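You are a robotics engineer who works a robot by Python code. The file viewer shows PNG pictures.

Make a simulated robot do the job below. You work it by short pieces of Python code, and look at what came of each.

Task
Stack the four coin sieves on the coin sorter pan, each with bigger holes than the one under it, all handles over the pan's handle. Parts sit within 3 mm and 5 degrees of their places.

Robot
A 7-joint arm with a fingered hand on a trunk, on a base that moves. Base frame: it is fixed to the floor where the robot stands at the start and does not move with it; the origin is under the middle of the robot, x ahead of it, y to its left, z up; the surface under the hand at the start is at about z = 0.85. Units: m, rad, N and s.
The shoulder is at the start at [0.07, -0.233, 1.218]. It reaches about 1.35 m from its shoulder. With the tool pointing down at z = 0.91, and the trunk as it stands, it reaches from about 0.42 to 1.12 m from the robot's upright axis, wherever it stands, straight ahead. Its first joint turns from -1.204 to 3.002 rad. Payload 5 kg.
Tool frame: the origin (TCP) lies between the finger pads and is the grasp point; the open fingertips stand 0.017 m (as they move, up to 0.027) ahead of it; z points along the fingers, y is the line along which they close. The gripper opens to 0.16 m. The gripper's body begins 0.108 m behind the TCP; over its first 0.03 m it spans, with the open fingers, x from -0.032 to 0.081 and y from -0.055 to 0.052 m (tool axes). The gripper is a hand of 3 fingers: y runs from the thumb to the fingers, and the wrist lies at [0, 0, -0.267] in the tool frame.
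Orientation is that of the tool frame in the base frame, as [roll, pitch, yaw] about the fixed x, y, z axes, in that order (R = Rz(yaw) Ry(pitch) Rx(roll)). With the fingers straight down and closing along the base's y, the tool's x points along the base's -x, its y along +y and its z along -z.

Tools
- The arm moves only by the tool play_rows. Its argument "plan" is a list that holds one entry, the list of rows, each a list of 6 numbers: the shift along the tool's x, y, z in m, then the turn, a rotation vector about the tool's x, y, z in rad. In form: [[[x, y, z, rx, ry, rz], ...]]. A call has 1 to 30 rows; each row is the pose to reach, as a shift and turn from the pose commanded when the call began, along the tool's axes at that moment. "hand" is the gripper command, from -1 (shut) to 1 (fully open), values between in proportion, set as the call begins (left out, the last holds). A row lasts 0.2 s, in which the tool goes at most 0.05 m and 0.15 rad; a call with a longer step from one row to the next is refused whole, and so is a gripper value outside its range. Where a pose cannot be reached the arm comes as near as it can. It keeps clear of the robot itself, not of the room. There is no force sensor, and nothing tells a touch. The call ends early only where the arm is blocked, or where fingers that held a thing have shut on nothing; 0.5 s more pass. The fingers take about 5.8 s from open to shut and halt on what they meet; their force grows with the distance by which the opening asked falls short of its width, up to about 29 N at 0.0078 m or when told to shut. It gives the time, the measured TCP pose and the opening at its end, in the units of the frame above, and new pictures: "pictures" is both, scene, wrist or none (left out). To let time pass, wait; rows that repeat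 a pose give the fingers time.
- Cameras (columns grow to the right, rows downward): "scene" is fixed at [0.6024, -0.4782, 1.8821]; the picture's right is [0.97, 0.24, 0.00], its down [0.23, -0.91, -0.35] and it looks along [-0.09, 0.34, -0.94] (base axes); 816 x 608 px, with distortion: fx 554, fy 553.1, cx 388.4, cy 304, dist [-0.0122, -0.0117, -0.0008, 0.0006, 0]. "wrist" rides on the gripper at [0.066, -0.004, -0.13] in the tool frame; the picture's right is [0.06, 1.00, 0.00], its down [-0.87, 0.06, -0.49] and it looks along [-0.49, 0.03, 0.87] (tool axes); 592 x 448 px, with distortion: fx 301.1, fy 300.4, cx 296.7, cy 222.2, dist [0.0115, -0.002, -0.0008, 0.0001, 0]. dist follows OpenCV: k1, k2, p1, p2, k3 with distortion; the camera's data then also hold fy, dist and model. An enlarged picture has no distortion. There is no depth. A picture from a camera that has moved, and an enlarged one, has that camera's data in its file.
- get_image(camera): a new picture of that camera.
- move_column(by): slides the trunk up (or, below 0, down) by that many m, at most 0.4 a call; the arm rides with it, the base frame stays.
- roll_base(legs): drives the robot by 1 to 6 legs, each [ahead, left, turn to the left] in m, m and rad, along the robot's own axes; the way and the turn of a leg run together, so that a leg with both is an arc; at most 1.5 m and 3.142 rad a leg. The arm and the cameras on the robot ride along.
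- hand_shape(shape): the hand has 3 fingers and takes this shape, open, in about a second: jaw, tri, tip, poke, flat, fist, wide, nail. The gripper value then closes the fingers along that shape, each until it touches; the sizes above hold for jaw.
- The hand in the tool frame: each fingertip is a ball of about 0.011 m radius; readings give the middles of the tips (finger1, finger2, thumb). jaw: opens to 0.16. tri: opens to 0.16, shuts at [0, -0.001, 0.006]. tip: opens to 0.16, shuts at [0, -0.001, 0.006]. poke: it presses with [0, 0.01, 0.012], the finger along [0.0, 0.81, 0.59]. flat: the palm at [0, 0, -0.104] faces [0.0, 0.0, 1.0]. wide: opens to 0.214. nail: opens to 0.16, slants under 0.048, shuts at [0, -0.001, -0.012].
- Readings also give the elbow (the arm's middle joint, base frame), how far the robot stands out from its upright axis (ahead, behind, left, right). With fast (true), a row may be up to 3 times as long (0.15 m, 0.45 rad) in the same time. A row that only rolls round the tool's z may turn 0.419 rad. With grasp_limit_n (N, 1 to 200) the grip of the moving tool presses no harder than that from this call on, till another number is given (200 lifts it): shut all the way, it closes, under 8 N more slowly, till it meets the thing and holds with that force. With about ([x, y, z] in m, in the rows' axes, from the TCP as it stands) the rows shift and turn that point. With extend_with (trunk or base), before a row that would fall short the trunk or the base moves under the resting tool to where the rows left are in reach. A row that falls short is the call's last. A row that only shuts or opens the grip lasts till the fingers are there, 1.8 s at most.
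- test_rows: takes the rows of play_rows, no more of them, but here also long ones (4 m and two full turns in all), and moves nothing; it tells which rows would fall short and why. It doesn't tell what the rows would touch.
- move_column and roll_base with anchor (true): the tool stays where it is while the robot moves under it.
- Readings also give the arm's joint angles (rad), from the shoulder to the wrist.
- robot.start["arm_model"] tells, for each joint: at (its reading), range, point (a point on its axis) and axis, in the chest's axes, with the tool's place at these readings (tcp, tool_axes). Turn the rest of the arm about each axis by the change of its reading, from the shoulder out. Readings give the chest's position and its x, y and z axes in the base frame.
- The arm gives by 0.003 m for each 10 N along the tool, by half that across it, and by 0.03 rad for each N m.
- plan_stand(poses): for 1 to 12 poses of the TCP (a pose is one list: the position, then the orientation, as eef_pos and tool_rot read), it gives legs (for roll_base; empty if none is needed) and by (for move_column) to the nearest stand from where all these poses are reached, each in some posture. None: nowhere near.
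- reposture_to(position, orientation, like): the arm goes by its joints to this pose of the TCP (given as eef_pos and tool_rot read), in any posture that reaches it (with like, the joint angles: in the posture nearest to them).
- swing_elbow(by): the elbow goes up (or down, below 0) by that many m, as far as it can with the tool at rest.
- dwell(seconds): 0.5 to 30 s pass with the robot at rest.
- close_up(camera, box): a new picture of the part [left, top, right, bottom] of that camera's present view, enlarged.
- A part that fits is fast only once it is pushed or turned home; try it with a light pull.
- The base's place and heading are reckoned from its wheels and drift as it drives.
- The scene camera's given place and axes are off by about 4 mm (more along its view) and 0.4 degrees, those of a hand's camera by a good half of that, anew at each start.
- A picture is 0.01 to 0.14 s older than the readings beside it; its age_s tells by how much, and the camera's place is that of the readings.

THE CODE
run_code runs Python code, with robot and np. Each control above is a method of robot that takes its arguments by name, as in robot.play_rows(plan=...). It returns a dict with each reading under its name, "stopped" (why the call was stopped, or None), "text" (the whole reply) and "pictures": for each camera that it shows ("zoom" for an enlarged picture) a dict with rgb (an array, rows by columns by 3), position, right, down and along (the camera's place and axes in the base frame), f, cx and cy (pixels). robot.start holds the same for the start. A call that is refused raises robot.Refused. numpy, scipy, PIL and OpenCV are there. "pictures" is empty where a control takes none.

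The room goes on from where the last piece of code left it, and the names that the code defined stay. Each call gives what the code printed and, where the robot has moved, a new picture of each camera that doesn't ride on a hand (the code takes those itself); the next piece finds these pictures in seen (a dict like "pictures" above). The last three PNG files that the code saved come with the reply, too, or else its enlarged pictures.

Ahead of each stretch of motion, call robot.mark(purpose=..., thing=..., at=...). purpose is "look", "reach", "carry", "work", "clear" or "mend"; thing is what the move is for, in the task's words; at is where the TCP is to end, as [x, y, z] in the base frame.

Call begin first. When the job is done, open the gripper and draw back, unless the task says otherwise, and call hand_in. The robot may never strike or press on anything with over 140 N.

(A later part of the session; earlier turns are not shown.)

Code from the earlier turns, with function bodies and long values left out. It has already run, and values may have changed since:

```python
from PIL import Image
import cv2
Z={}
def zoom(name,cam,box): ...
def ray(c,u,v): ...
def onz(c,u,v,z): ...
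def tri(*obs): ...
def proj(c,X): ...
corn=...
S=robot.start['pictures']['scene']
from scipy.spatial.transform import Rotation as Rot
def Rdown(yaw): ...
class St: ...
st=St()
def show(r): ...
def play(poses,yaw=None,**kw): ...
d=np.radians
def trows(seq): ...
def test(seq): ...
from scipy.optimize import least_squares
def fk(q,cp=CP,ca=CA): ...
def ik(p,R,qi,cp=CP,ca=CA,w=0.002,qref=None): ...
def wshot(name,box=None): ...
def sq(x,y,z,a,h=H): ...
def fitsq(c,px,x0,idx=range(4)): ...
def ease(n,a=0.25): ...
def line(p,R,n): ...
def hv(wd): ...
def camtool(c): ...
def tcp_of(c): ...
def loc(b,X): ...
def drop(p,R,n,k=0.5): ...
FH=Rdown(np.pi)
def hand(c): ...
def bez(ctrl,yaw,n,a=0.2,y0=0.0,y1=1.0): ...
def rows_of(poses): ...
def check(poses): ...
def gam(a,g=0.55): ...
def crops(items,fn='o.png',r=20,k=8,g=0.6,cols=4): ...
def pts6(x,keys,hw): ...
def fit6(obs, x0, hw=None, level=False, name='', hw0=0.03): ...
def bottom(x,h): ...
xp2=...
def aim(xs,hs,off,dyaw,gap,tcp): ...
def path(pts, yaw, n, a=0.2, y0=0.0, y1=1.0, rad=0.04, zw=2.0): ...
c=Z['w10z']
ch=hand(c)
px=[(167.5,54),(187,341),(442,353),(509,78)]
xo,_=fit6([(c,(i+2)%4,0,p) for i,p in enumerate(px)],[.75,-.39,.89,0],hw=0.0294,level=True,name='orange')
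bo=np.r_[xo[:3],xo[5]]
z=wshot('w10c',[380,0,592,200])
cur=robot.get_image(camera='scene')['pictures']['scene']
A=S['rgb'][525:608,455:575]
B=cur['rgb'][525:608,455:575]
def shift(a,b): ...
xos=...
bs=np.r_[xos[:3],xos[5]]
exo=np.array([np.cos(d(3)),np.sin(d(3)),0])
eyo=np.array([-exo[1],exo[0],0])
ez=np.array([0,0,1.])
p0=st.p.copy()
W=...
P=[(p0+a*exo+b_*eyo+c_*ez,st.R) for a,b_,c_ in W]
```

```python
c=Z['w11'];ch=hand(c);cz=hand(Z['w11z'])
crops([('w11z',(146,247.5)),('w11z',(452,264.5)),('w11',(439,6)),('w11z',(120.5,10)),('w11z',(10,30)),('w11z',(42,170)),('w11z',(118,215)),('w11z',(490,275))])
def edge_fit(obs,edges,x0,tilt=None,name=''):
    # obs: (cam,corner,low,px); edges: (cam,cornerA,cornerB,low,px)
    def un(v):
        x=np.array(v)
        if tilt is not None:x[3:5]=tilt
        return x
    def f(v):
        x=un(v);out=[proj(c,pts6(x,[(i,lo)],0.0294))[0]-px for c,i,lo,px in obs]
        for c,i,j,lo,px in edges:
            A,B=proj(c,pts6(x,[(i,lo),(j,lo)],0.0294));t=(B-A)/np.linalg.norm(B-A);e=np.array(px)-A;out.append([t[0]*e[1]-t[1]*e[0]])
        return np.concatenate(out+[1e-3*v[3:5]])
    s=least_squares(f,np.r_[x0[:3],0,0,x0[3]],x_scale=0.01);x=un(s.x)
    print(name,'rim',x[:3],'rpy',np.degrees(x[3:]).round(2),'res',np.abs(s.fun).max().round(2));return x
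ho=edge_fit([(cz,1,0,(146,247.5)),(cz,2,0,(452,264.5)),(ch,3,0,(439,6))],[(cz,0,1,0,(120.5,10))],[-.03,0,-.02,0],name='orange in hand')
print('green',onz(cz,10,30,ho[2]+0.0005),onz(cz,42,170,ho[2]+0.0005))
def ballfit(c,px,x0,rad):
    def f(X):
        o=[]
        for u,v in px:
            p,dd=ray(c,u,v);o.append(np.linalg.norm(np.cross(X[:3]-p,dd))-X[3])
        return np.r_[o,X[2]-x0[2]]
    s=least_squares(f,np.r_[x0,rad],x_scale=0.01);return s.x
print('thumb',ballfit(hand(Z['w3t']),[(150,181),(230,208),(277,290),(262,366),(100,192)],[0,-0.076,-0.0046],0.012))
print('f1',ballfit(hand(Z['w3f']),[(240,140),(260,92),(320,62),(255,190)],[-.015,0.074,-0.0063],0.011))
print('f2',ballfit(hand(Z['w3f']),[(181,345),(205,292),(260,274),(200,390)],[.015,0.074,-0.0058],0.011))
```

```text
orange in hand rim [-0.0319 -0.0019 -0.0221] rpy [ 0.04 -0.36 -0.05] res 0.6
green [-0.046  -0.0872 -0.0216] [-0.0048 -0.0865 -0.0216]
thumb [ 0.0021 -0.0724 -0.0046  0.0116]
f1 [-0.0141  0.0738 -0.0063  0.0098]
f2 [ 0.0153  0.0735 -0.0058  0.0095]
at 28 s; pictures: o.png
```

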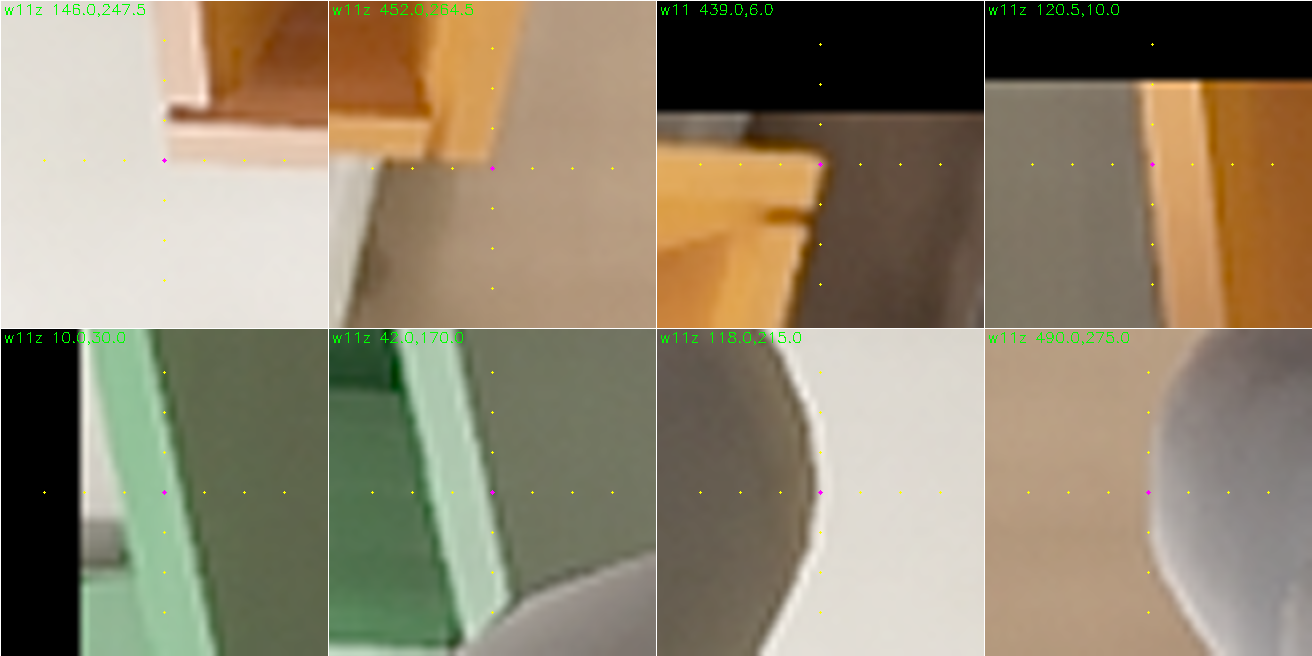

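```python
p=st.p+0.0008*eyo-0.0266*ez
robot.mark(purpose='reach',thing='20 mm coin sieve (orange)',at=p.tolist())
r=play(drop(p,st.R,4,0.4))
wshot('w12');zoom('s12','scene',[440,480,590,600]);
```

```text
stopped None
time 29.2
eef_pos [0.7233, -0.3969, 0.8873]
tool_rot [3.137, 0.0, 0.054]
width 0.122
fingertips [[0.0155, 0.0708, 0.0063], [-0.015, 0.0697, 0.0067], [-0.0004, -0.0728, 0.0056]]
joint angles [-0.768, 2.161, 0.291, 1.492, -1.035, 0.443, -2.834]
elbow [0.3176, -0.3596, 1.425]
chest position [0.0057, 0.3274, 1.2162]
cmd [ 0.7228 -0.3984  0.8874] err [ 0.0005  0.0015 -0.0001] [-0.0046 -0.0002  0.0016]
at 29 s; pictures: scene, w12.png, s12.png
```

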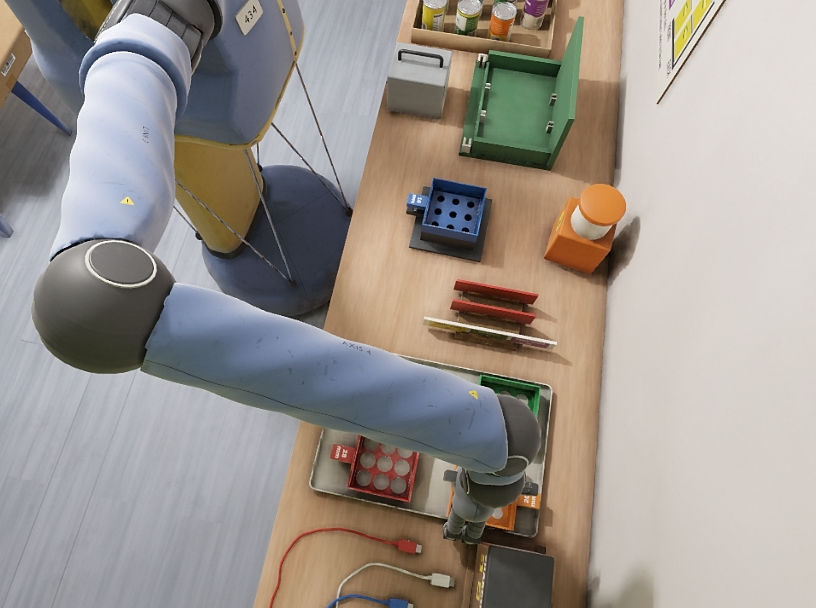

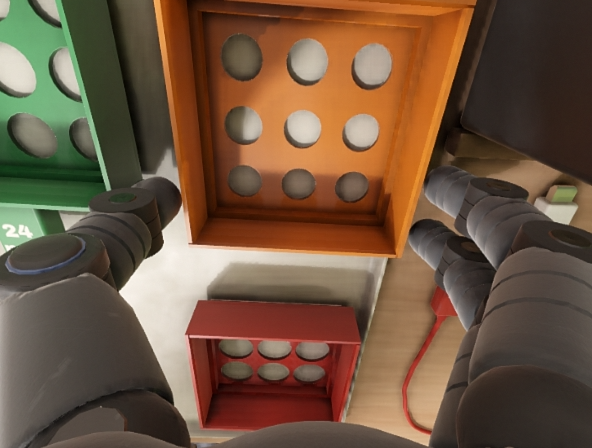

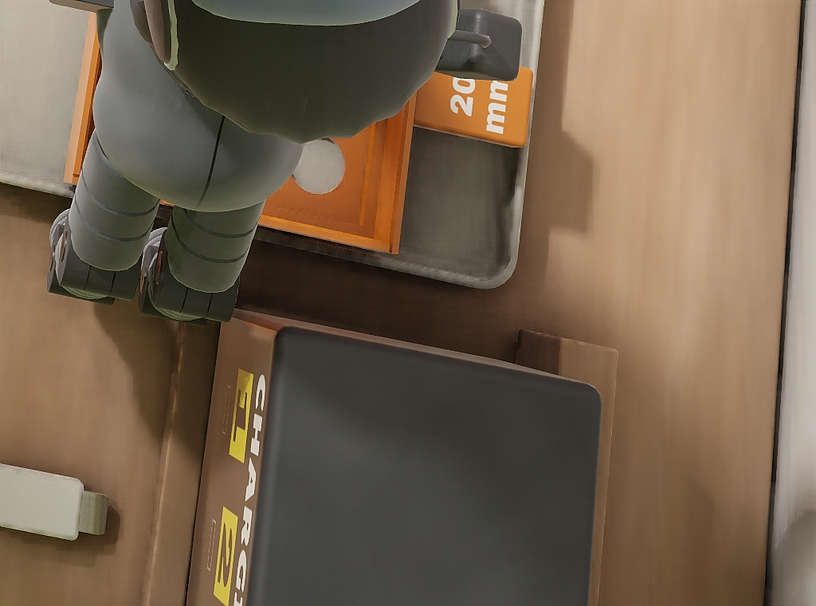

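```python
r=play([(st.p,st.R)],hand=-1,grasp_limit_n=18)
wshot('w13')
if 0.100<r['width']<0.109:
    robot.mark(purpose='carry',thing='20 mm coin sieve (orange)',at=[0.623,0.113,0.949])
    r=play(line(st.p+[0,0,0.075],st.R,6))
    wshot('w14');wshot('w14z',[130,0,490,273])
```

```text
stopped None
time 31.6
eef_pos [0.7235, -0.3974, 0.8872]
tool_rot [3.141, -0.003, 0.052]
width 0.1021
fingertips [[0.0153, 0.0614, 0.0057], [-0.0147, 0.0628, 0.006], [-0.0001, -0.0654, 0.0049]]
joint angles [-0.771, 2.152, 0.309, 1.489, -1.049, 0.438, -2.843]
elbow [0.3184, -0.3614, 1.421]
chest position [0.0057, 0.3272, 1.2159]
cmd [ 0.7228 -0.3984  0.8874] err [ 0.0007  0.001  -0.0002] [-0.0004 -0.003  -0.0004]
stopped None
time 33.1
eef_pos [0.7232, -0.3981, 0.9621]
tool_rot [3.14, -0.002, 0.052]
width 0.1019
fingertips [[0.0155, 0.0605, 0.0061], [-0.0154, 0.0606, 0.0064], [-0.0001, -0.0654, 0.0049]]
joint angles [-0.663, 2.178, 0.29, 1.482, -1.141, 0.496, -2.88]
elbow [0.3, -0.3539, 1.4543]
chest position [0.0057, 0.3274, 1.2165]
cmd [ 0.7228 -0.3984  0.9624] err [ 0.0004  0.0003 -0.0003] [-0.0015 -0.0021 -0.0004]
at 33 s; pictures: scene, w13.png, w14.png, w14z.png
```

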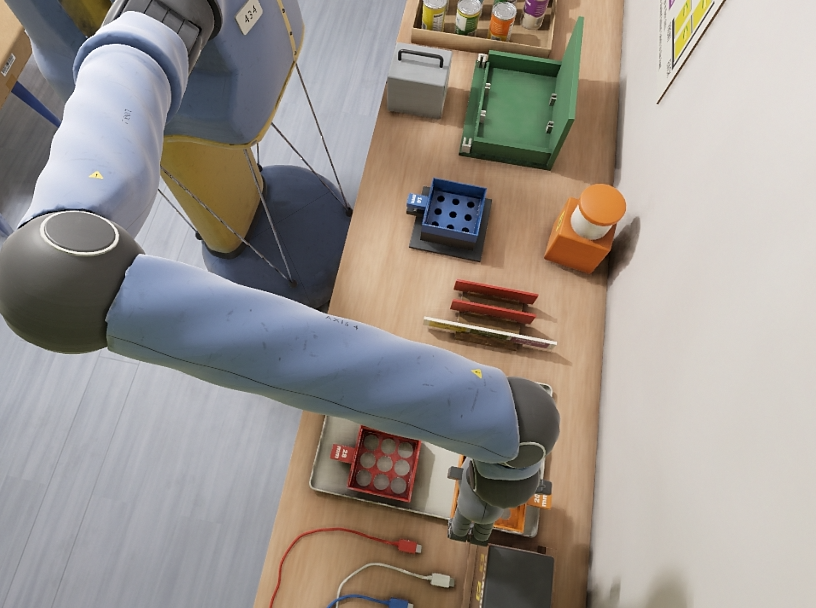

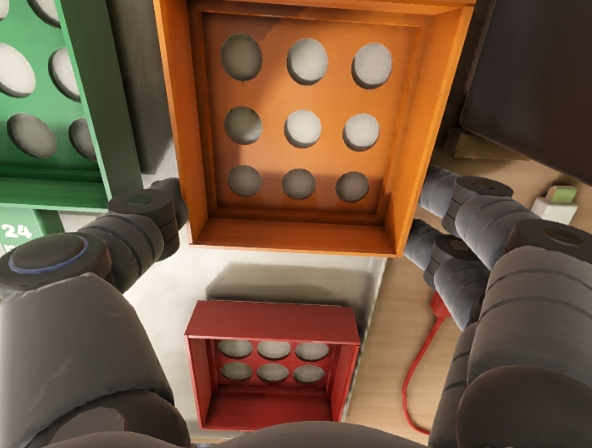

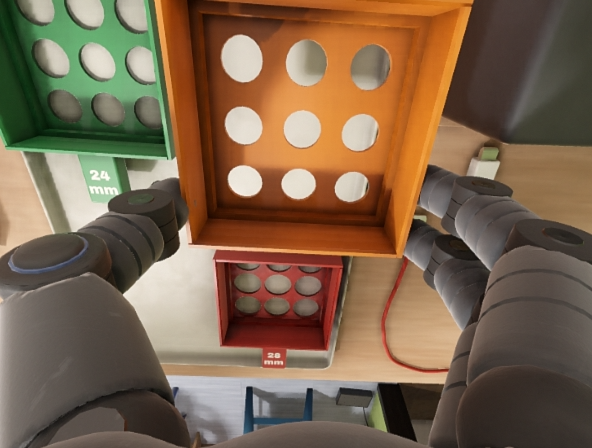

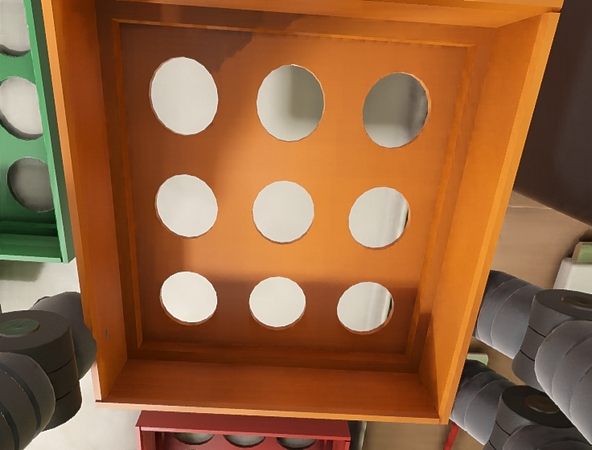

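```python
yP=np.pi+d(1.8)
P=bez([[0.72,-0.35,1.02],[0.63,0.09,1.06],[0.6246,0.1135,0.985]],yP,29,y0=0.02)
if check(P):
    r=play(P,yaw=yP)
    wshot('w15');wshot('w15z',[130,0,490,273]);zoom('s15','scene',[380,130,530,265])
```

```text
max step 0.02339684476396861 0.13909819689539682 every row is in reach
stopped None
time 39.2
eef_pos [0.6247, 0.1133, 0.9844]
tool_rot [-3.139, -0.003, -3.109]
width 0.1016
fingertips [[0.0155, 0.0605, 0.0061], [-0.0154, 0.0606, 0.0064], [-0.0001, -0.0654, 0.0049]]
joint angles [-0.857, 2.443, 0.923, 2.187, -1.15, 0.344, 1.351]
elbow [0.4251, -0.2375, 1.495]
chest position [0.0054, 0.3302, 1.2188]
cmd [0.6246 0.1135 0.985 ] err [ 0.0001 -0.0002 -0.0006] [-0.0027  0.0029  0.0012]
at 39 s; pictures: scene, w15.png, w15z.png, s15.png
```

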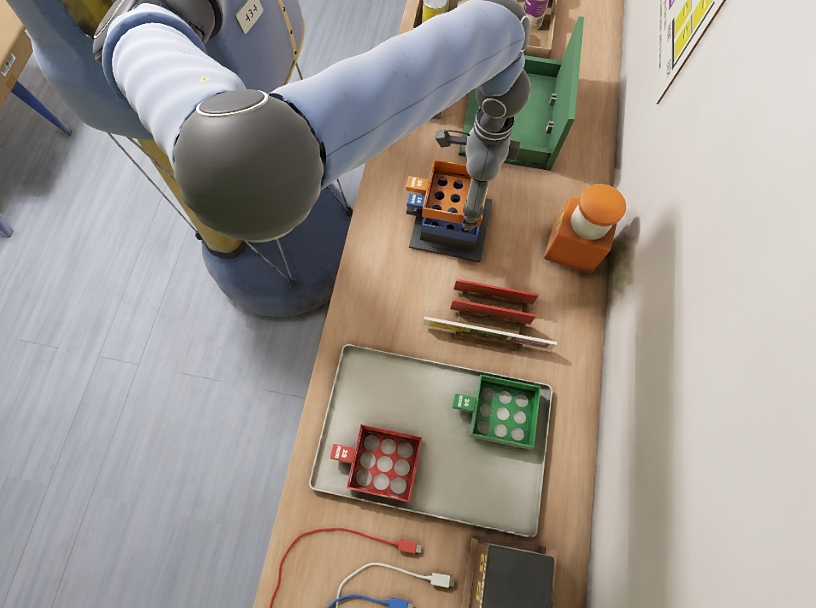

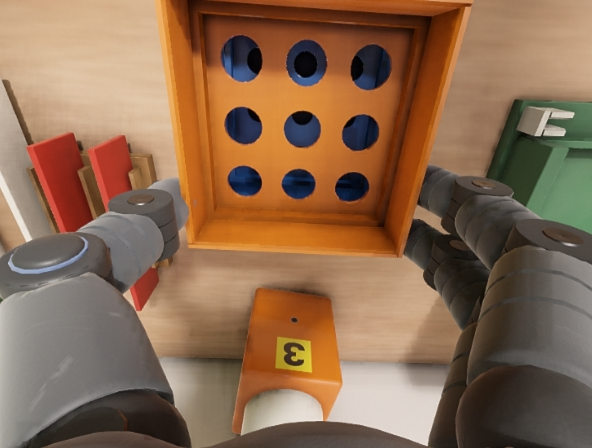

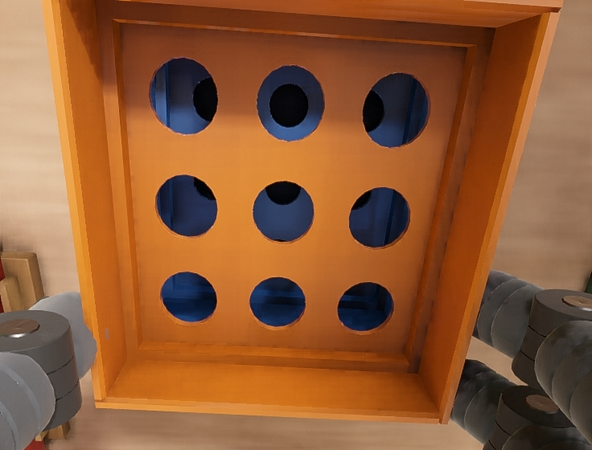

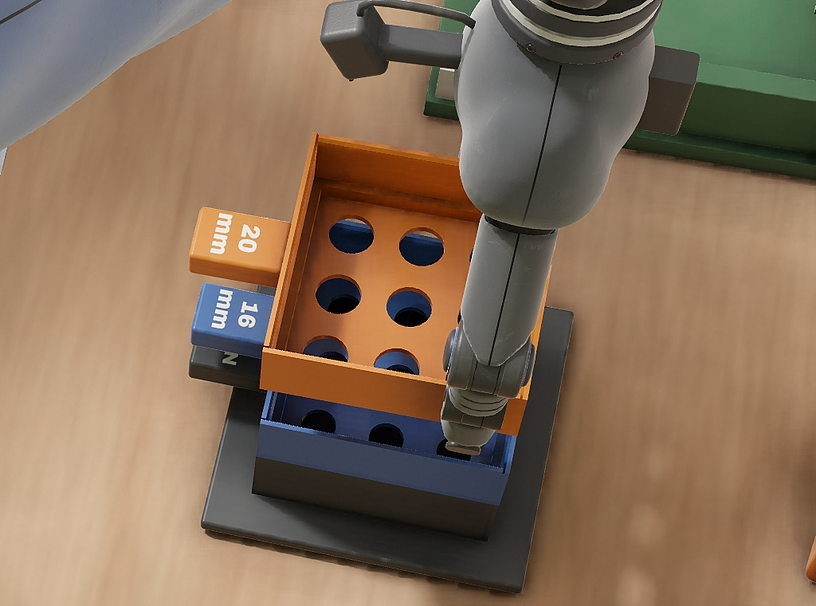

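```python
def holeres(c,px,x,rad,pitch,zt,th):
    R=Rot.from_euler('xyz',x[3:6]);px=np.asarray(px,float)
    D=c['along']+((px[:,0]-c['cx'])/c['f'])[:,None]*c['right']+((px[:,1]-c['cy'])/c['f'])[:,None]*c['down']
    o=R.inv().apply(c['position']-x[:3]);D=R.inv().apply(D);out=[]
    for zz in (-zt,-zt-th):
        Q=(o+D*((zz-o[2])/D[:,2])[:,None])[:,:2];C=np.clip(np.round(Q/pitch),-1,1)*pitch
        out.append(np.linalg.norm(Q-C,axis=1)-rad)
    return np.maximum(*out)
def contour_pts(g,thr,amin=300,amax=9000,k=4):
    G=cv2.resize(cv2.GaussianBlur(g.astype(np.float32),(0,0),0.7),None,fx=k,fy=k,interpolation=cv2.INTER_LINEAR)
    cs,_=cv2.findContours((G>thr).astype(np.uint8),cv2.RETR_LIST,cv2.CHAIN_APPROX_NONE)
    return [((q[:,0][::6]+.5)/k-.5) for q in cs if amin<cv2.contourArea(q)/k/k<amax]
c=Z['w15z'];a=c['rgb'].astype(float)
cs=[q for q in contour_pts(-a[...,0],-85,1200,5000) if 140<q[:,0].mean()<440 and 50<q[:,1].mean()<340];print(len(cs));U=np.vstack(cs)
cobs=[(c,1,0,(95,407)),(c,2,0,(448,423.5))];eobs=[(c,0,1,0,(46.5,10)),(c,3,2,0,(556.5,25))]
def geo(x,cobs,eobs):
    out=[proj(c,pts6(x,[(i,lo)],0.0294))[0]-px for c,i,lo,px in cobs]
    for c,i,j,lo,px in eobs:
        A,B=proj(c,pts6(x,[(i,lo),(j,lo)],0.0294));t=(B-A)/np.linalg.norm(B-A);e=np.array(px)-A;out.append([t[0]*e[1]-t[1]*e[0]])
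    return np.concatenate(out)
s=least_squares(lambda v:np.r_[3000*holeres(c,U,v[:6],*v[6:]),5*geo(v[:6],cobs,eobs)],[.593,.113,.989,0,0,.03,.01,.031,.034,.003],x_scale=.01,loss='soft_l1')
print(s.x[:3],np.degrees(s.x[3:6]),s.x[6:],np.std(s.fun));xs=s.x[:6];G=s.x[7:].copy()
cb=[q for q in contour_pts(-a.max(2),-30,100,2500) if 140<q[:,0].mean()<440 and 50<q[:,1].mean()<230];V=np.vstack(cb)
V=V[holeres(c,V,xs,*s.x[6:])<-0.0012];print(len(cb),len(V))
s2=least_squares(lambda v:3000*holeres(c,V,np.r_[v[:3],0,0,v[3]],v[4],*G),[.593,.113,.925,.03,.008],x_scale=.01,loss='soft_l1')
print(s2.x,np.degrees(s2.x[3]),np.std(s2.fun));o1=s2.x[:3]-bottom(xs,.0294);print('wrist offset',o1)
im=cv2.resize(gam(c['rgb']),None,fx=2,fy=2)
for u,v in np.vstack([U,V]):cv2.circle(im,(int(u*2+1),int(v*2+1)),1,(0,255,0),-1)
Image.fromarray(im).save('o2.png')
crops([('w15z',p[-1]) for p in cobs+eobs]+[('s15',p) for p in [(263,352),(312,132),(260,387),(527,401),(517,436),(260,425),(510,473),(256,456)]])
```

```text
9
[0.5913 0.1125 0.9895] [ 0.1148 -0.4618  2.1397] [0.0094 0.0301 0.0314 0.0027] 0.9927122572168184
7 209
[0.5934 0.1135 0.931  0.0277 0.0073] 1.5889646230620884 9.973120401488982
wrist offset [ 0.0019  0.001  -0.0291]
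at 39 s; pictures: o2.png, o.png
```

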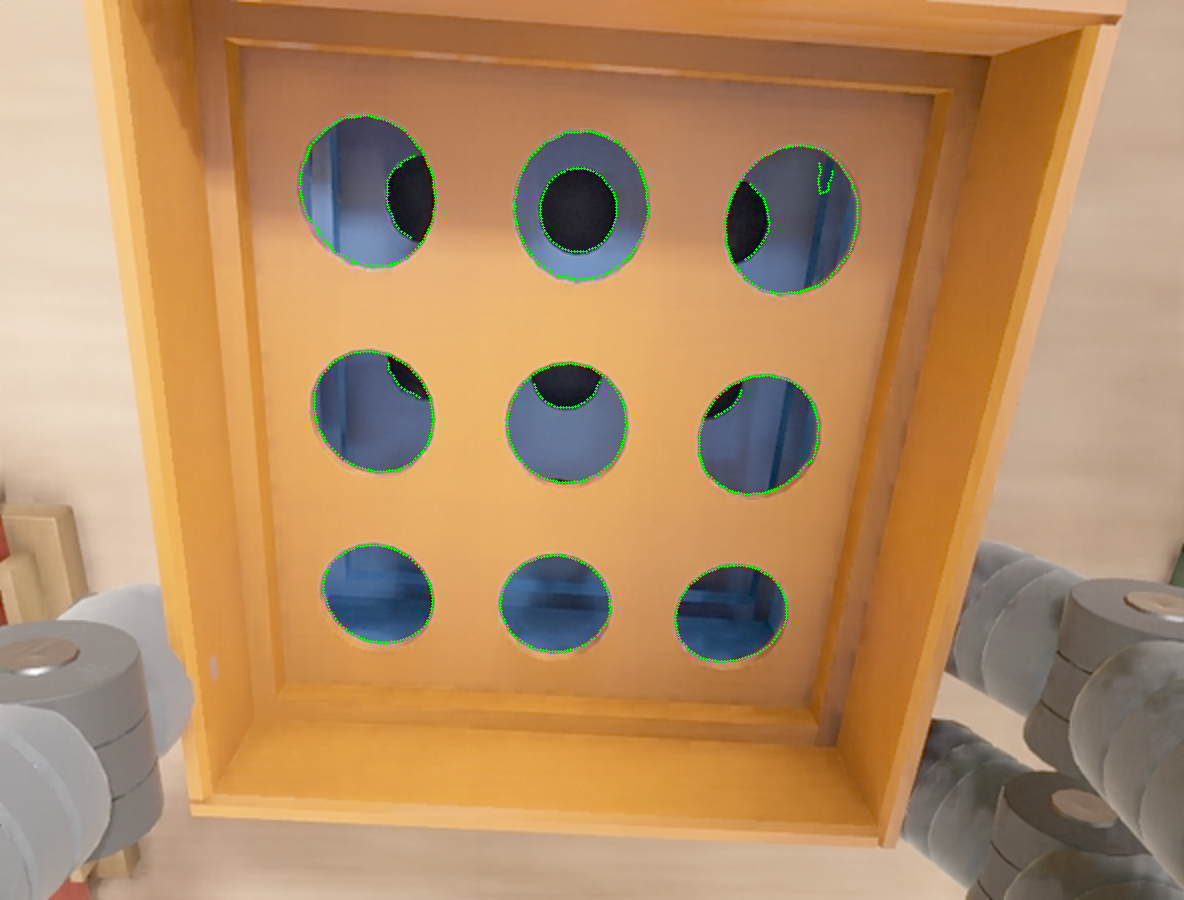

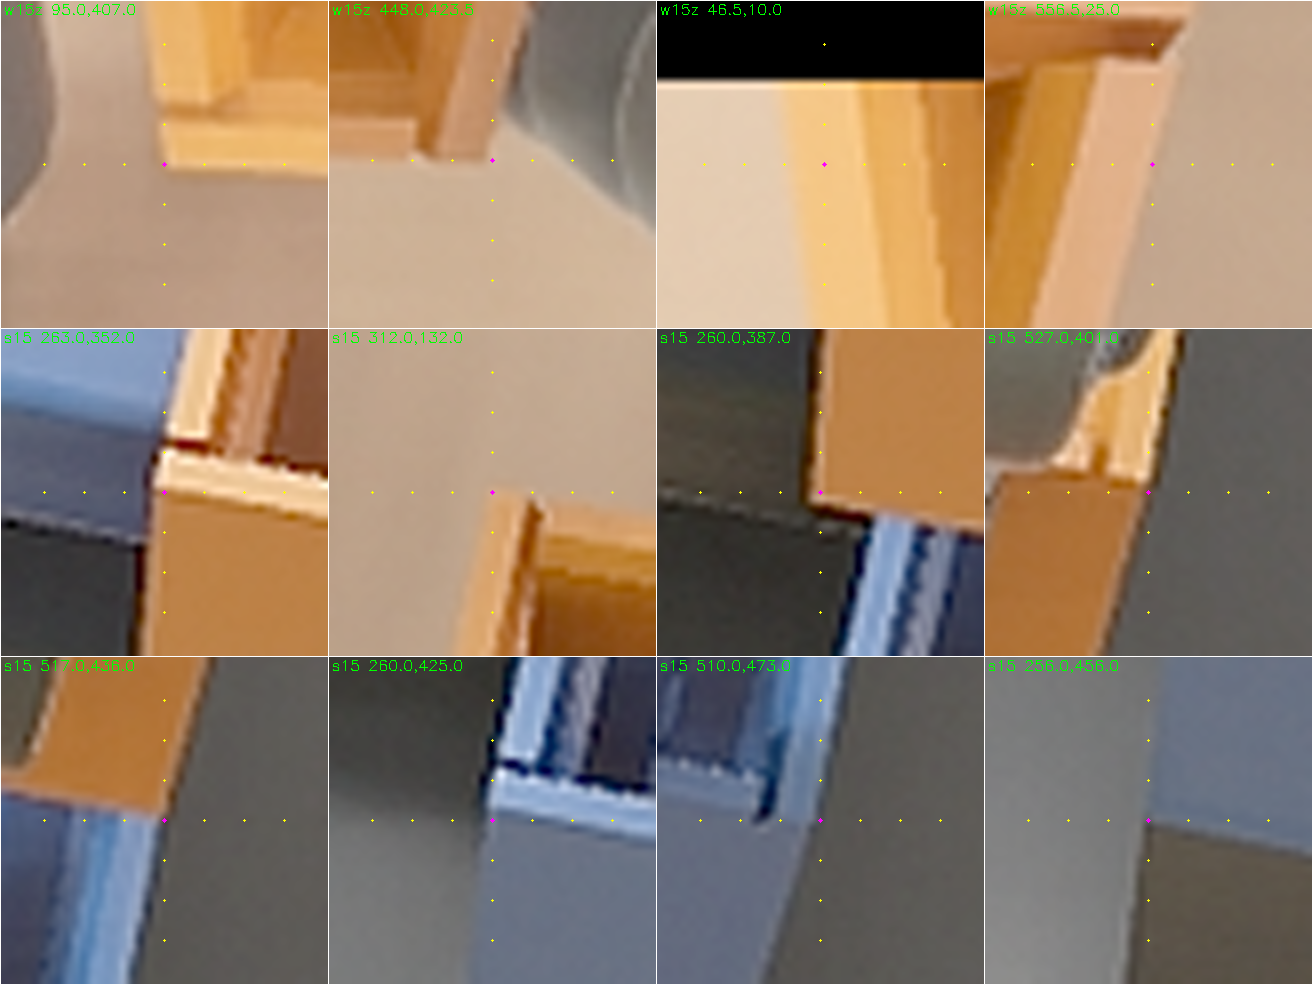

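```python
cobs=[(c,1,0,(95,407.5)),(c,2,0,(447.5,423.7))];eobs=[(c,0,1,0,(43,10)),(c,3,2,0,(556.5,25))]
s=least_squares(lambda v:np.r_[3000*holeres(c,U,v[:6],*v[6:]),5*geo(v[:6],cobs,eobs)],[.593,.113,.989,0,0,.03,.01,.031,.034,.003],x_scale=.01,loss='soft_l1')
print(s.x[:3],np.degrees(s.x[3:6]),s.x[6:],np.std(s.fun),s.fun[-6:]/5);xs=s.x[:6];G=s.x[7:].copy()
V=V[V[:,0]<400]
s2=least_squares(lambda v:3000*holeres(c,V,np.r_[v[:3],0,0,v[3]],v[4],*G),[.593,.113,.925,.03,.008],x_scale=.01,loss='soft_l1')
print(s2.x,np.degrees(s2.x[3]),np.std(s2.fun));o1=s2.x[:3]-bottom(xs,.0294);print('wrist offset',o1)
k=Z['s15']
xs2=edge_fit([(k,0,0,(261.5,351.3)),(k,3,0,(311.5,131.5)),(k,0,1,(258.5,387.3)),(k,1,0,(527.3,400.3)),(k,1,1,(517,435.7))],[],[.6,.1,1,0],tilt=xs[3:5],name='orange scene')
xb2=edge_fit([(k,0,0,(259.3,423.5)),(k,1,0,(509.5,473.5)),(k,0,1,(255.7,456.3))]+[(Z['s10'],i,0,p) for i,p in [(3,(281,43)),(2,(592,104))]],[],[.6,.1,1,0],tilt=(0,0),name='blue scene')
print('scene offset',xb2[:3]-bottom(xs2,.0294),'blue on pan',xb2[:3]-xp2[:3])
```

```text
[0.5913 0.1125 0.9895] [ 0.1208 -0.4655  2.1399] [0.0094 0.0302 0.0318 0.0027] 0.5989986681127798 [ 0.4355 -1.4852 -0.8907  0.0868 -1.9144  0.1194]
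[0.5936 0.1134 0.9295 0.0248 0.0074] 1.4212961472019157 0.36095499492532784
wrist offset [ 0.0021  0.0009 -0.0306]
orange scene rim [0.5884 0.0919 1.0076] rpy [ 0.12 -0.47  1.89] res 0.75
blue scene rim [0.5912 0.0929 0.9454] rpy [0.  0.  1.2] res 0.64
scene offset [ 0.0026  0.0009 -0.0328] blue on pan [ 0.0001 -0.0008  0.0297]
at 39 s; pictures: none, as the robot has not moved
```

```python
p,R=aim(xs,.0294,[0.0023,0.0012,-0.033],d(-0.65),0.011,np.array(st.last['eef_pos']))
robot.mark(purpose='carry',thing='20 mm coin sieve (orange)',at=(p-[0,0,0.011]).tolist())
r=play(drop(p,R,5,0.7),yaw=st.yaw+d(-0.65))
wshot('w16z',[130,0,490,273]);zoom('s16','scene',[380,130,530,265])
c=Z['w16z'];a=c['rgb'].astype(float)
cs=[q for q in contour_pts(-a[...,0],-85,1200,5000) if 140<q[:,0].mean()<440 and 50<q[:,1].mean()<340];print(len(cs));U=np.vstack(cs)
cobs=[(c,*o[1:]) for o in cobs];eobs=[(c,*o[1:]) for o in eobs]
s=least_squares(lambda v:np.r_[3000*holeres(c,U,v[:6],v[6],*G),5*geo(v[:6],cobs,eobs)],[.593,.113,.967,0,0,.03,.01],x_scale=.01,loss='soft_l1')
print(s.x[:3],np.degrees(s.x[3:6]),s.x[6:],np.std(s.fun));xs=s.x[:6]
cb=[q for q in contour_pts(-a.max(2),-26,100,3500) if 140<q[:,0].mean()<440 and 50<q[:,1].mean()<330];V=np.vstack(cb)
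V=V[holeres(c,V,xs,s.x[6],*G)<-0.0012];print(len(cb),len(V))
s2=least_squares(lambda v:3000*holeres(c,V,np.r_[v[:3],0,0,v[3]],v[4],*G),[.593,.113,.927,.03,.0075],x_scale=.01,loss='cauchy')
print(s2.x,np.degrees(s2.x[3]),np.median(np.abs(s2.fun)));o1=s2.x[:3]-bottom(xs,.0294);print('wrist offset',o1)
keys=[(0,0),(3,0),(0,1),(1,0),(1,1)]
pred=proj(Z['s16'],pts6(np.r_[xb2[:3]-o1+[0,0,.0294],0,0,xb2[5]],keys,.0294))
crops([('s16',p) for p in pred],cols=3)
```

```text
stopped None
time 40.5
eef_pos [0.6273, 0.114, 0.9628]
tool_rot [-3.141, -0.01, -3.121]
width 0.1016
fingertips [[0.0155, 0.0605, 0.0061], [-0.0154, 0.0606, 0.0064], [-0.0001, -0.0654, 0.0049]]
joint angles [-0.894, 2.447, 0.916, 2.178, -1.141, 0.318, 1.36]
elbow [0.4363, -0.2359, 1.4811]
chest position [0.0055, 0.3305, 1.2166]
cmd [0.6271 0.1144 0.9627] err [ 0.0002 -0.0004  0.0001] [0.0015 0.0019 0.0005]
9
[0.5949 0.1136 0.9676] [0.267  0.2347 1.4073] [0.0095] 0.6581614426811865
10 536
[0.5939 0.1129 0.9624 0.0167 0.0061] 0.9560590488495051 3.804691565825823
wrist offset [-0.0008 -0.0007  0.0242]
at 41 s; pictures: scene, w16z.png, s16.png, o.png
```

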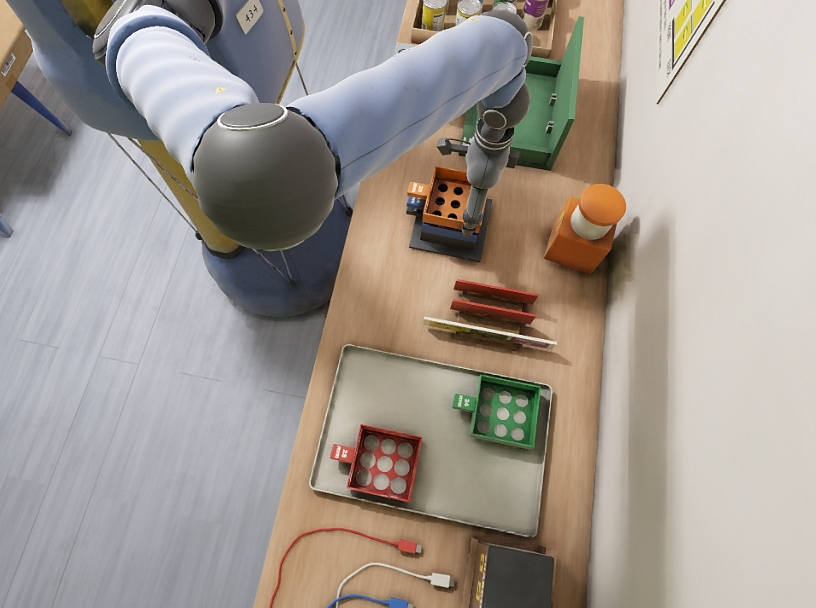

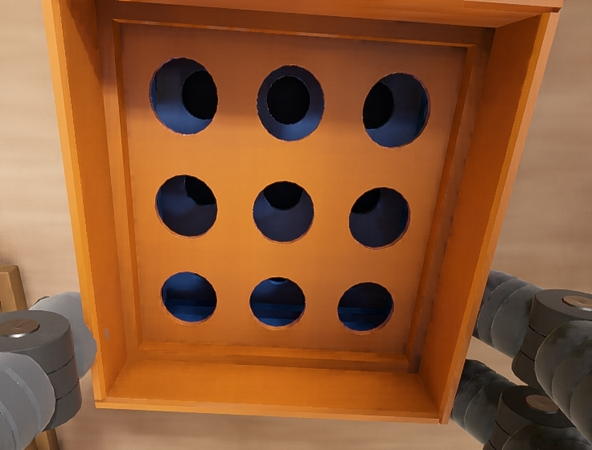

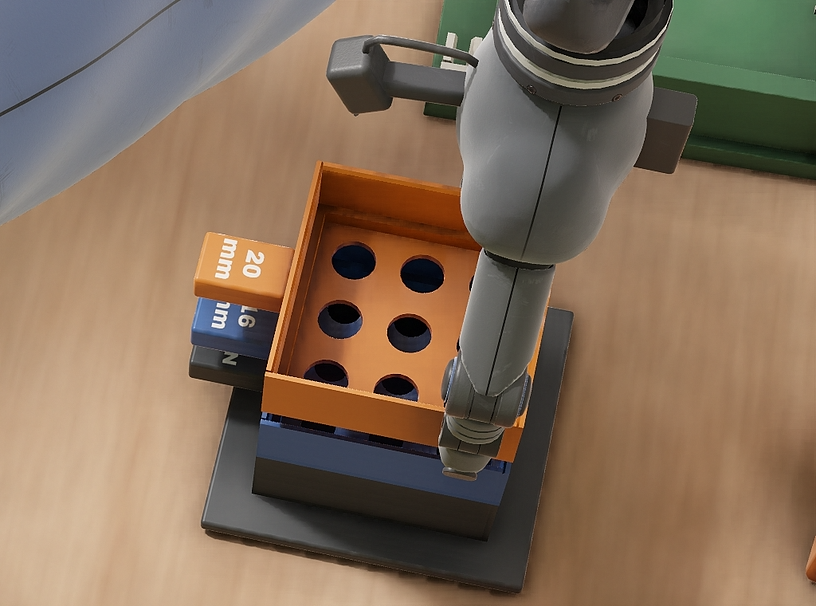

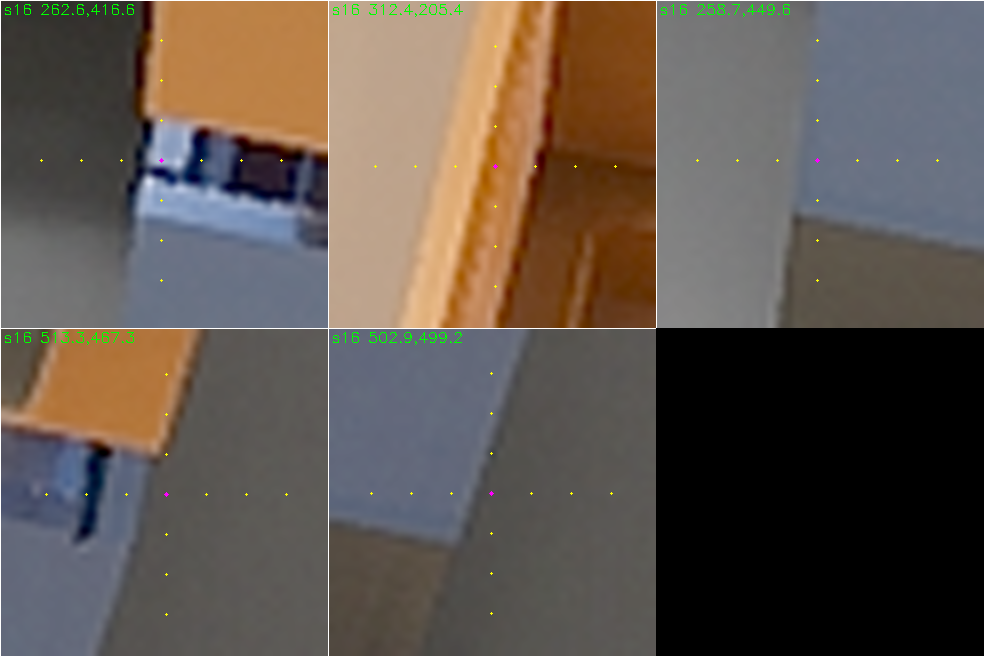

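```python
for thr in (14,17,20):
    cb=[q for q in contour_pts(-a[...,2],-thr,100,3500) if 140<q[:,0].mean()<440 and 50<q[:,1].mean()<230];V=np.vstack(cb)
    V=V[holeres(c,V,xs,s.x[6],*G)<-0.0012];V=V[np.abs(holeres(c,V,np.r_[xs[:2],.927,0,0,xs[5]],.0075,*G))<0.0025]
    s2=least_squares(lambda v:3000*holeres(c,V,np.r_[v[:3],0,0,v[3]],v[4],*G),[.594,.113,.927,.03,.0075],x_scale=.01,loss='cauchy')
    o1=s2.x[:3]-bottom(xs,.0294);print(thr,len(V),s2.x,np.degrees(s2.x[3]),np.median(np.abs(s2.fun)),'wrist offset',o1)
def track(a,b,p,guess,r=7,sr=7):
    A=Z[a]['rgb'].astype(np.float32);B=Z[b]['rgb'].astype(np.float32)
    T=cv2.getRectSubPix(A,(2*r+1,2*r+1),tuple(map(float,p)));best=None
    for du in np.arange(-sr,sr,.25):
        for dv in np.arange(-sr,sr,.25):
            q=(float(guess[0]+du),float(guess[1]+dv));W=cv2.getRectSubPix(B,(2*r+1,2*r+1),q)
            e=-np.corrcoef((T-T.mean((0,1))).ravel(),(W-W.mean((0,1))).ravel())[0,1]
            if best is None or e<best[0]:best=(e,q)
    return best[1]
old=[(261.5,351.3),(311.5,131.5),(258.5,387.3),(527.3,400.3),(517,435.7)];gs=[(264,377),(317,161),(260,411),(523,428),(512,462)]
new=[track('s15','s16',p,g_) for p,g_ in zip(old,gs)];print(new)
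xs2=edge_fit([(Z['s16'],*kk,p) for kk,p in zip(keys,new)],[],[.6,.1,1,0],tilt=(0,0),name='orange scene')
o2=xb2[:3]-bottom(xs2,.0294);print('scene offset',o2)
crops([('s16',p) for p in new],cols=3)
```

```text
14 245 [0.5942 0.1142 0.9286 0.0292 0.0072] 1.6704375478238016 0.27518248002476875 wrist offset [-0.0006  0.0005 -0.0096]
17 246 [0.5942 0.1142 0.9287 0.0294 0.0073] 1.6855320674305179 0.27982566878258885 wrist offset [-0.0006  0.0005 -0.0095]
20 247 [0.5942 0.1142 0.9289 0.0292 0.0073] 1.6737495948622911 0.29762696976424424 wrist offset [-0.0006  0.0005 -0.0094]
[(263.75, 375.75), (316.25, 159.5), (260.5, 411.5), (523.5, 428.25), (513.0, 461.5)]
orange scene rim [0.591  0.0921 0.9869] rpy [0.   0.   1.18] res 0.71
scene offset [ 0.0002  0.0007 -0.012 ]
at 41 s; pictures: o.png
```

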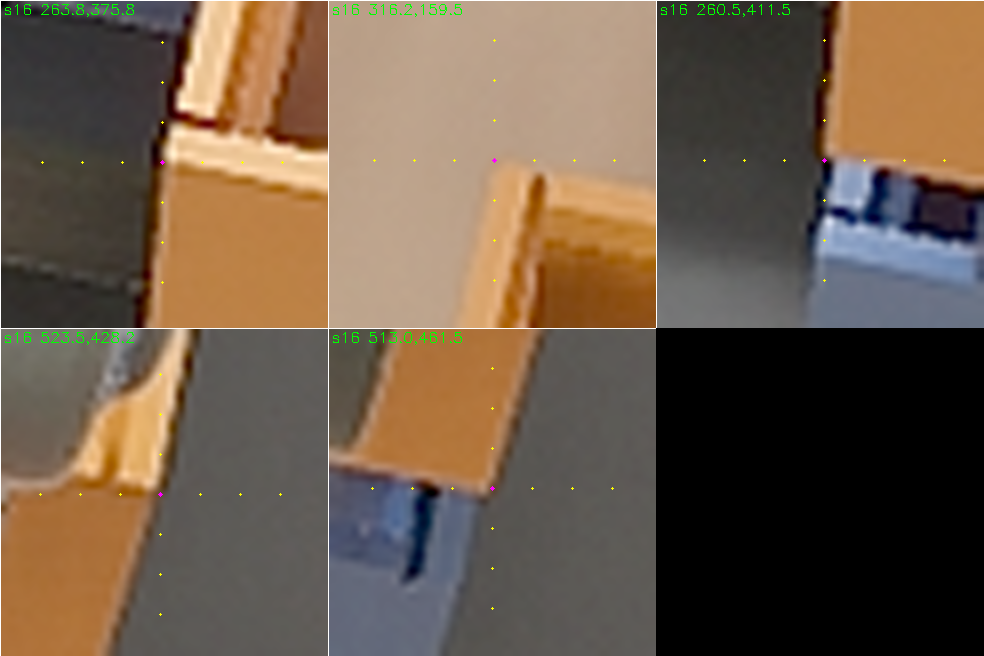

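```python
r=play(drop(st.p+[0,0.0008,-0.0125],st.R,4,0.4))
wshot('w17z',[130,0,490,273]);zoom('s17','scene',[380,130,530,265]);
```

```text
stopped None
time 41.7
eef_pos [0.6271, 0.1157, 0.9512]
tool_rot [-3.141, -0.01, -3.121]
width 0.1016
fingertips [[0.0155, 0.0605, 0.0061], [-0.0154, 0.0606, 0.0064], [-0.0001, -0.0654, 0.0049]]
joint angles [-0.909, 2.45, 0.908, 2.178, -1.127, 0.298, 1.361]
elbow [0.4424, -0.2326, 1.4795]
chest position [0.0052, 0.3308, 1.2167]
cmd [0.6271 0.1152 0.9502] err [-0.      0.0005  0.001 ] [0.0015 0.0019 0.0005]
at 42 s; pictures: scene, w17z.png, s17.png
```

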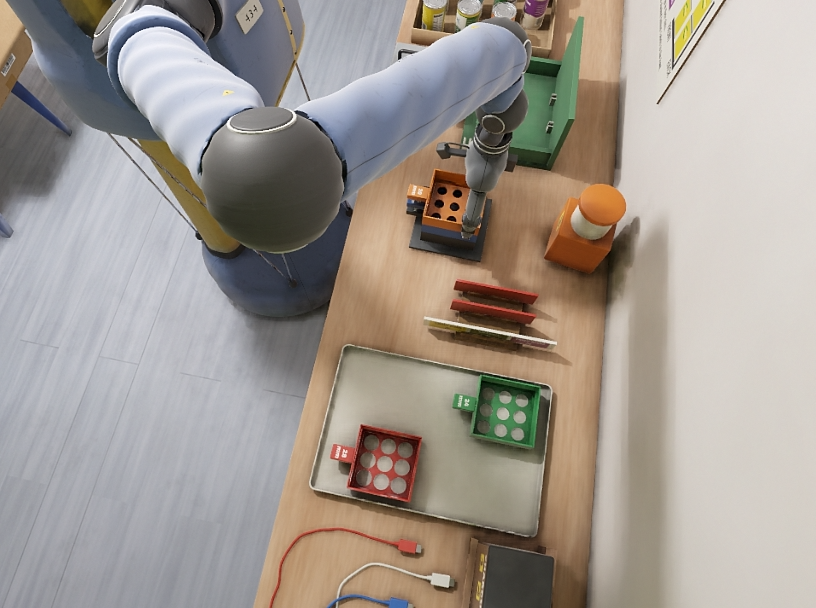

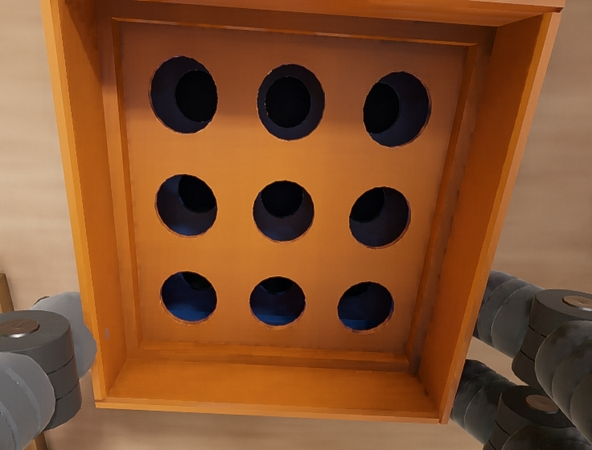

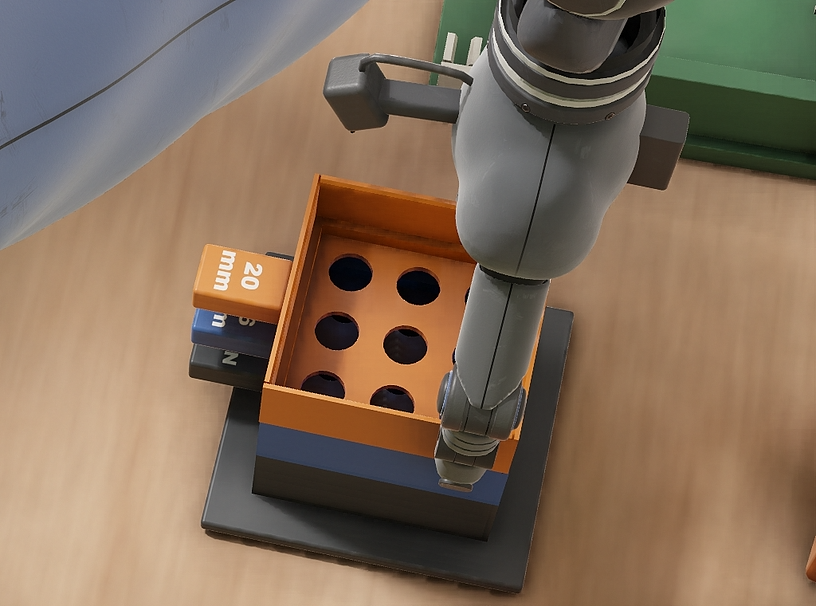

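```python
robot.mark(purpose='clear',thing='20 mm coin sieve (orange)',at=(st.p+[0,0,0.05]).tolist())
r=play([(st.p,st.R)],hand=hv(0.128))
yG=np.pi+d(2.8);pG=np.array([0.756,-0.2525,0.935])
P=path([[*st.p[:2],1.03],[*pG[:2],0.995],pG],yG,20,y0=0.15,rad=[(0.04,0.09),(0.1,0.05)])
if r['width']>0.12 and check(P):
    robot.mark(purpose='reach',thing='24 mm coin sieve (green)',at=[float(pG[0]),float(pG[1]),0.886])
    r=play(P,yaw=yG)
    wshot('w18');wshot('w18z',[110,40,470,313]);zoom('s18','scene',[380,130,530,265])
```

```text
stopped None
time 43.1
eef_pos [0.6273, 0.1157, 0.9508]
tool_rot [-3.139, -0.01, -3.121]
width 0.1271
fingertips [[0.0154, 0.0744, 0.0056], [-0.0154, 0.0745, 0.0071], [0.0001, -0.0765, 0.0048]]
joint angles [-0.909, 2.45, 0.908, 2.178, -1.127, 0.298, 1.361]
elbow [0.4393, -0.2301, 1.4778]
chest position [0.0054, 0.3308, 1.2166]
cmd [0.6271 0.1152 0.9502] err [0.0002 0.0005 0.0006] [-0.0005  0.0019  0.0005]
max step 0.037563408456475454 0.002206224392074604 every row is in reach
stopped None
time 47.4
eef_pos [0.7562, -0.252, 0.9345]
tool_rot [3.14, -0.004, -3.091]
width 0.1271
fingertips [[0.0154, 0.0744, 0.0056], [-0.0154, 0.0745, 0.0071], [0.0001, -0.0765, 0.0048]]
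joint angles [-0.813, 2.218, 0.534, 1.628, -1.159, 0.401, 0.506]
elbow [0.3466, -0.333, 1.4367]
chest position [0.0063, 0.3287, 1.2166]
cmd [ 0.756  -0.2525  0.935 ] err [ 0.0002  0.0005 -0.0005] [0.0014 0.0041 0.0017]
at 47 s; pictures: scene, w18.png, w18z.png, s18.png
```

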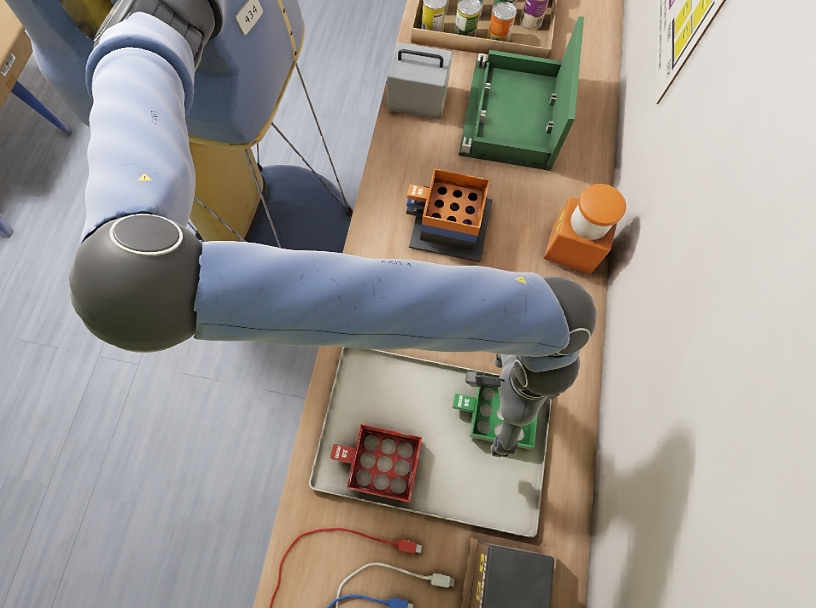

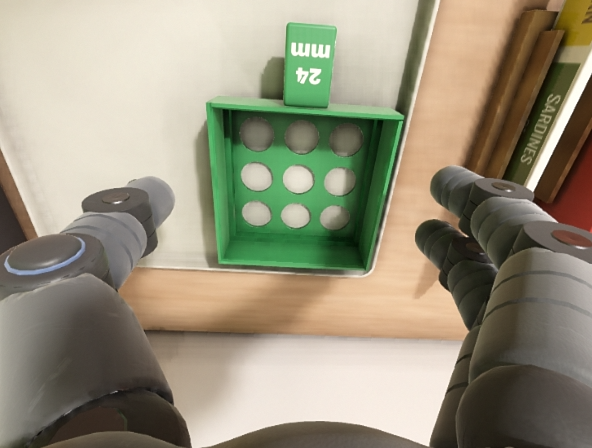

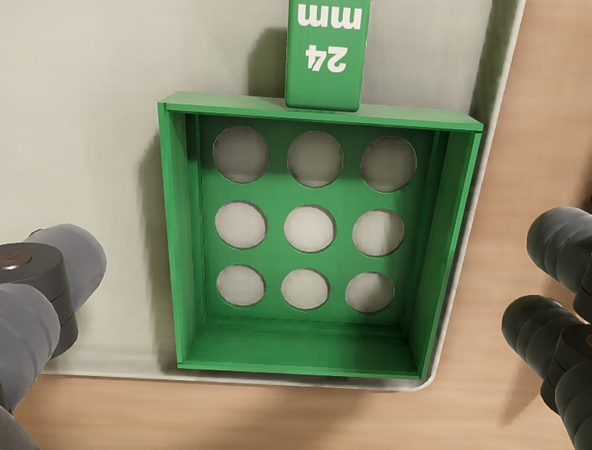

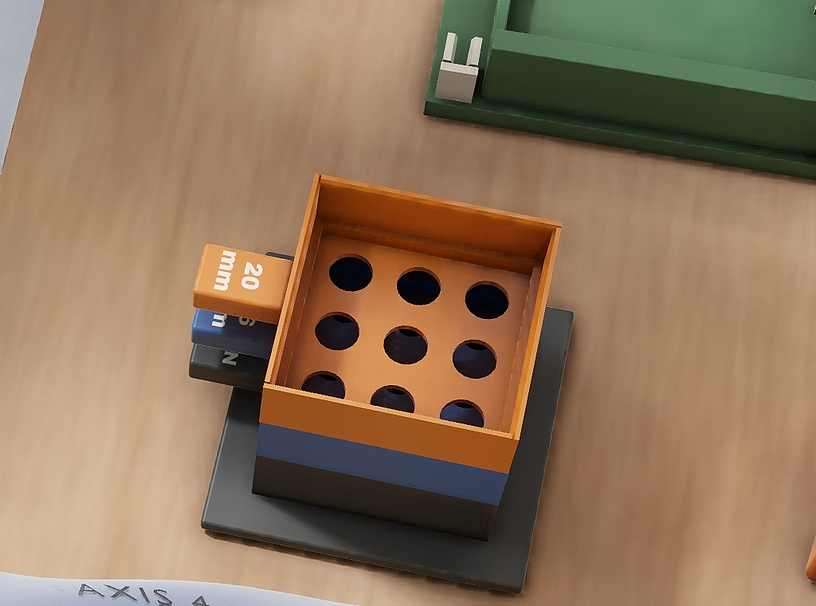

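```python
ch=hand(Z['w18z']);px=[(157.5,102),(177,367.5),(426,379),(484,125)]
hg=edge_fit([(ch,i,0,p) for i,p in enumerate(px)],[],[0,0,-.04,0],name='green in hand')
def h2w(v): return (st.R*FH.inv()).apply(v)
dv=hg[:3]-[0.010,0.0015,0.005];print(dv)
if np.abs(dv[:2]).max()<0.008 and abs(dv[2]+0.048)<0.006:
    p=st.p+h2w(dv)
    robot.mark(purpose='reach',thing='24 mm coin sieve (green)',at=p.tolist())
    r=play(drop(p,Rdown(st.yaw+hg[5]),6,0.45),yaw=st.yaw+hg[5])
    wshot('w19');
```

```text
green in hand rim [ 0.0148  0.0017 -0.0429] rpy [-0.46  0.17 -0.19] res 1.2
[ 0.0048  0.0002 -0.0479]
stopped None
time 49.1
eef_pos [0.7611, -0.2521, 0.8863]
tool_rot [3.14, -0.002, -3.089]
width 0.1271
fingertips [[0.0154, 0.0744, 0.0056], [-0.0154, 0.0745, 0.0071], [0.0001, -0.0765, 0.0048]]
joint angles [-0.887, 2.222, 0.531, 1.618, -1.091, 0.368, 0.524]
elbow [0.3641, -0.3334, 1.4185]
chest position [0.0064, 0.3287, 1.2166]
cmd [ 0.7607 -0.2521  0.8871] err [ 0.0004 -0.     -0.0008] [0.0015 0.0021 0.007 ]
at 49 s; pictures: scene, w19.png
```

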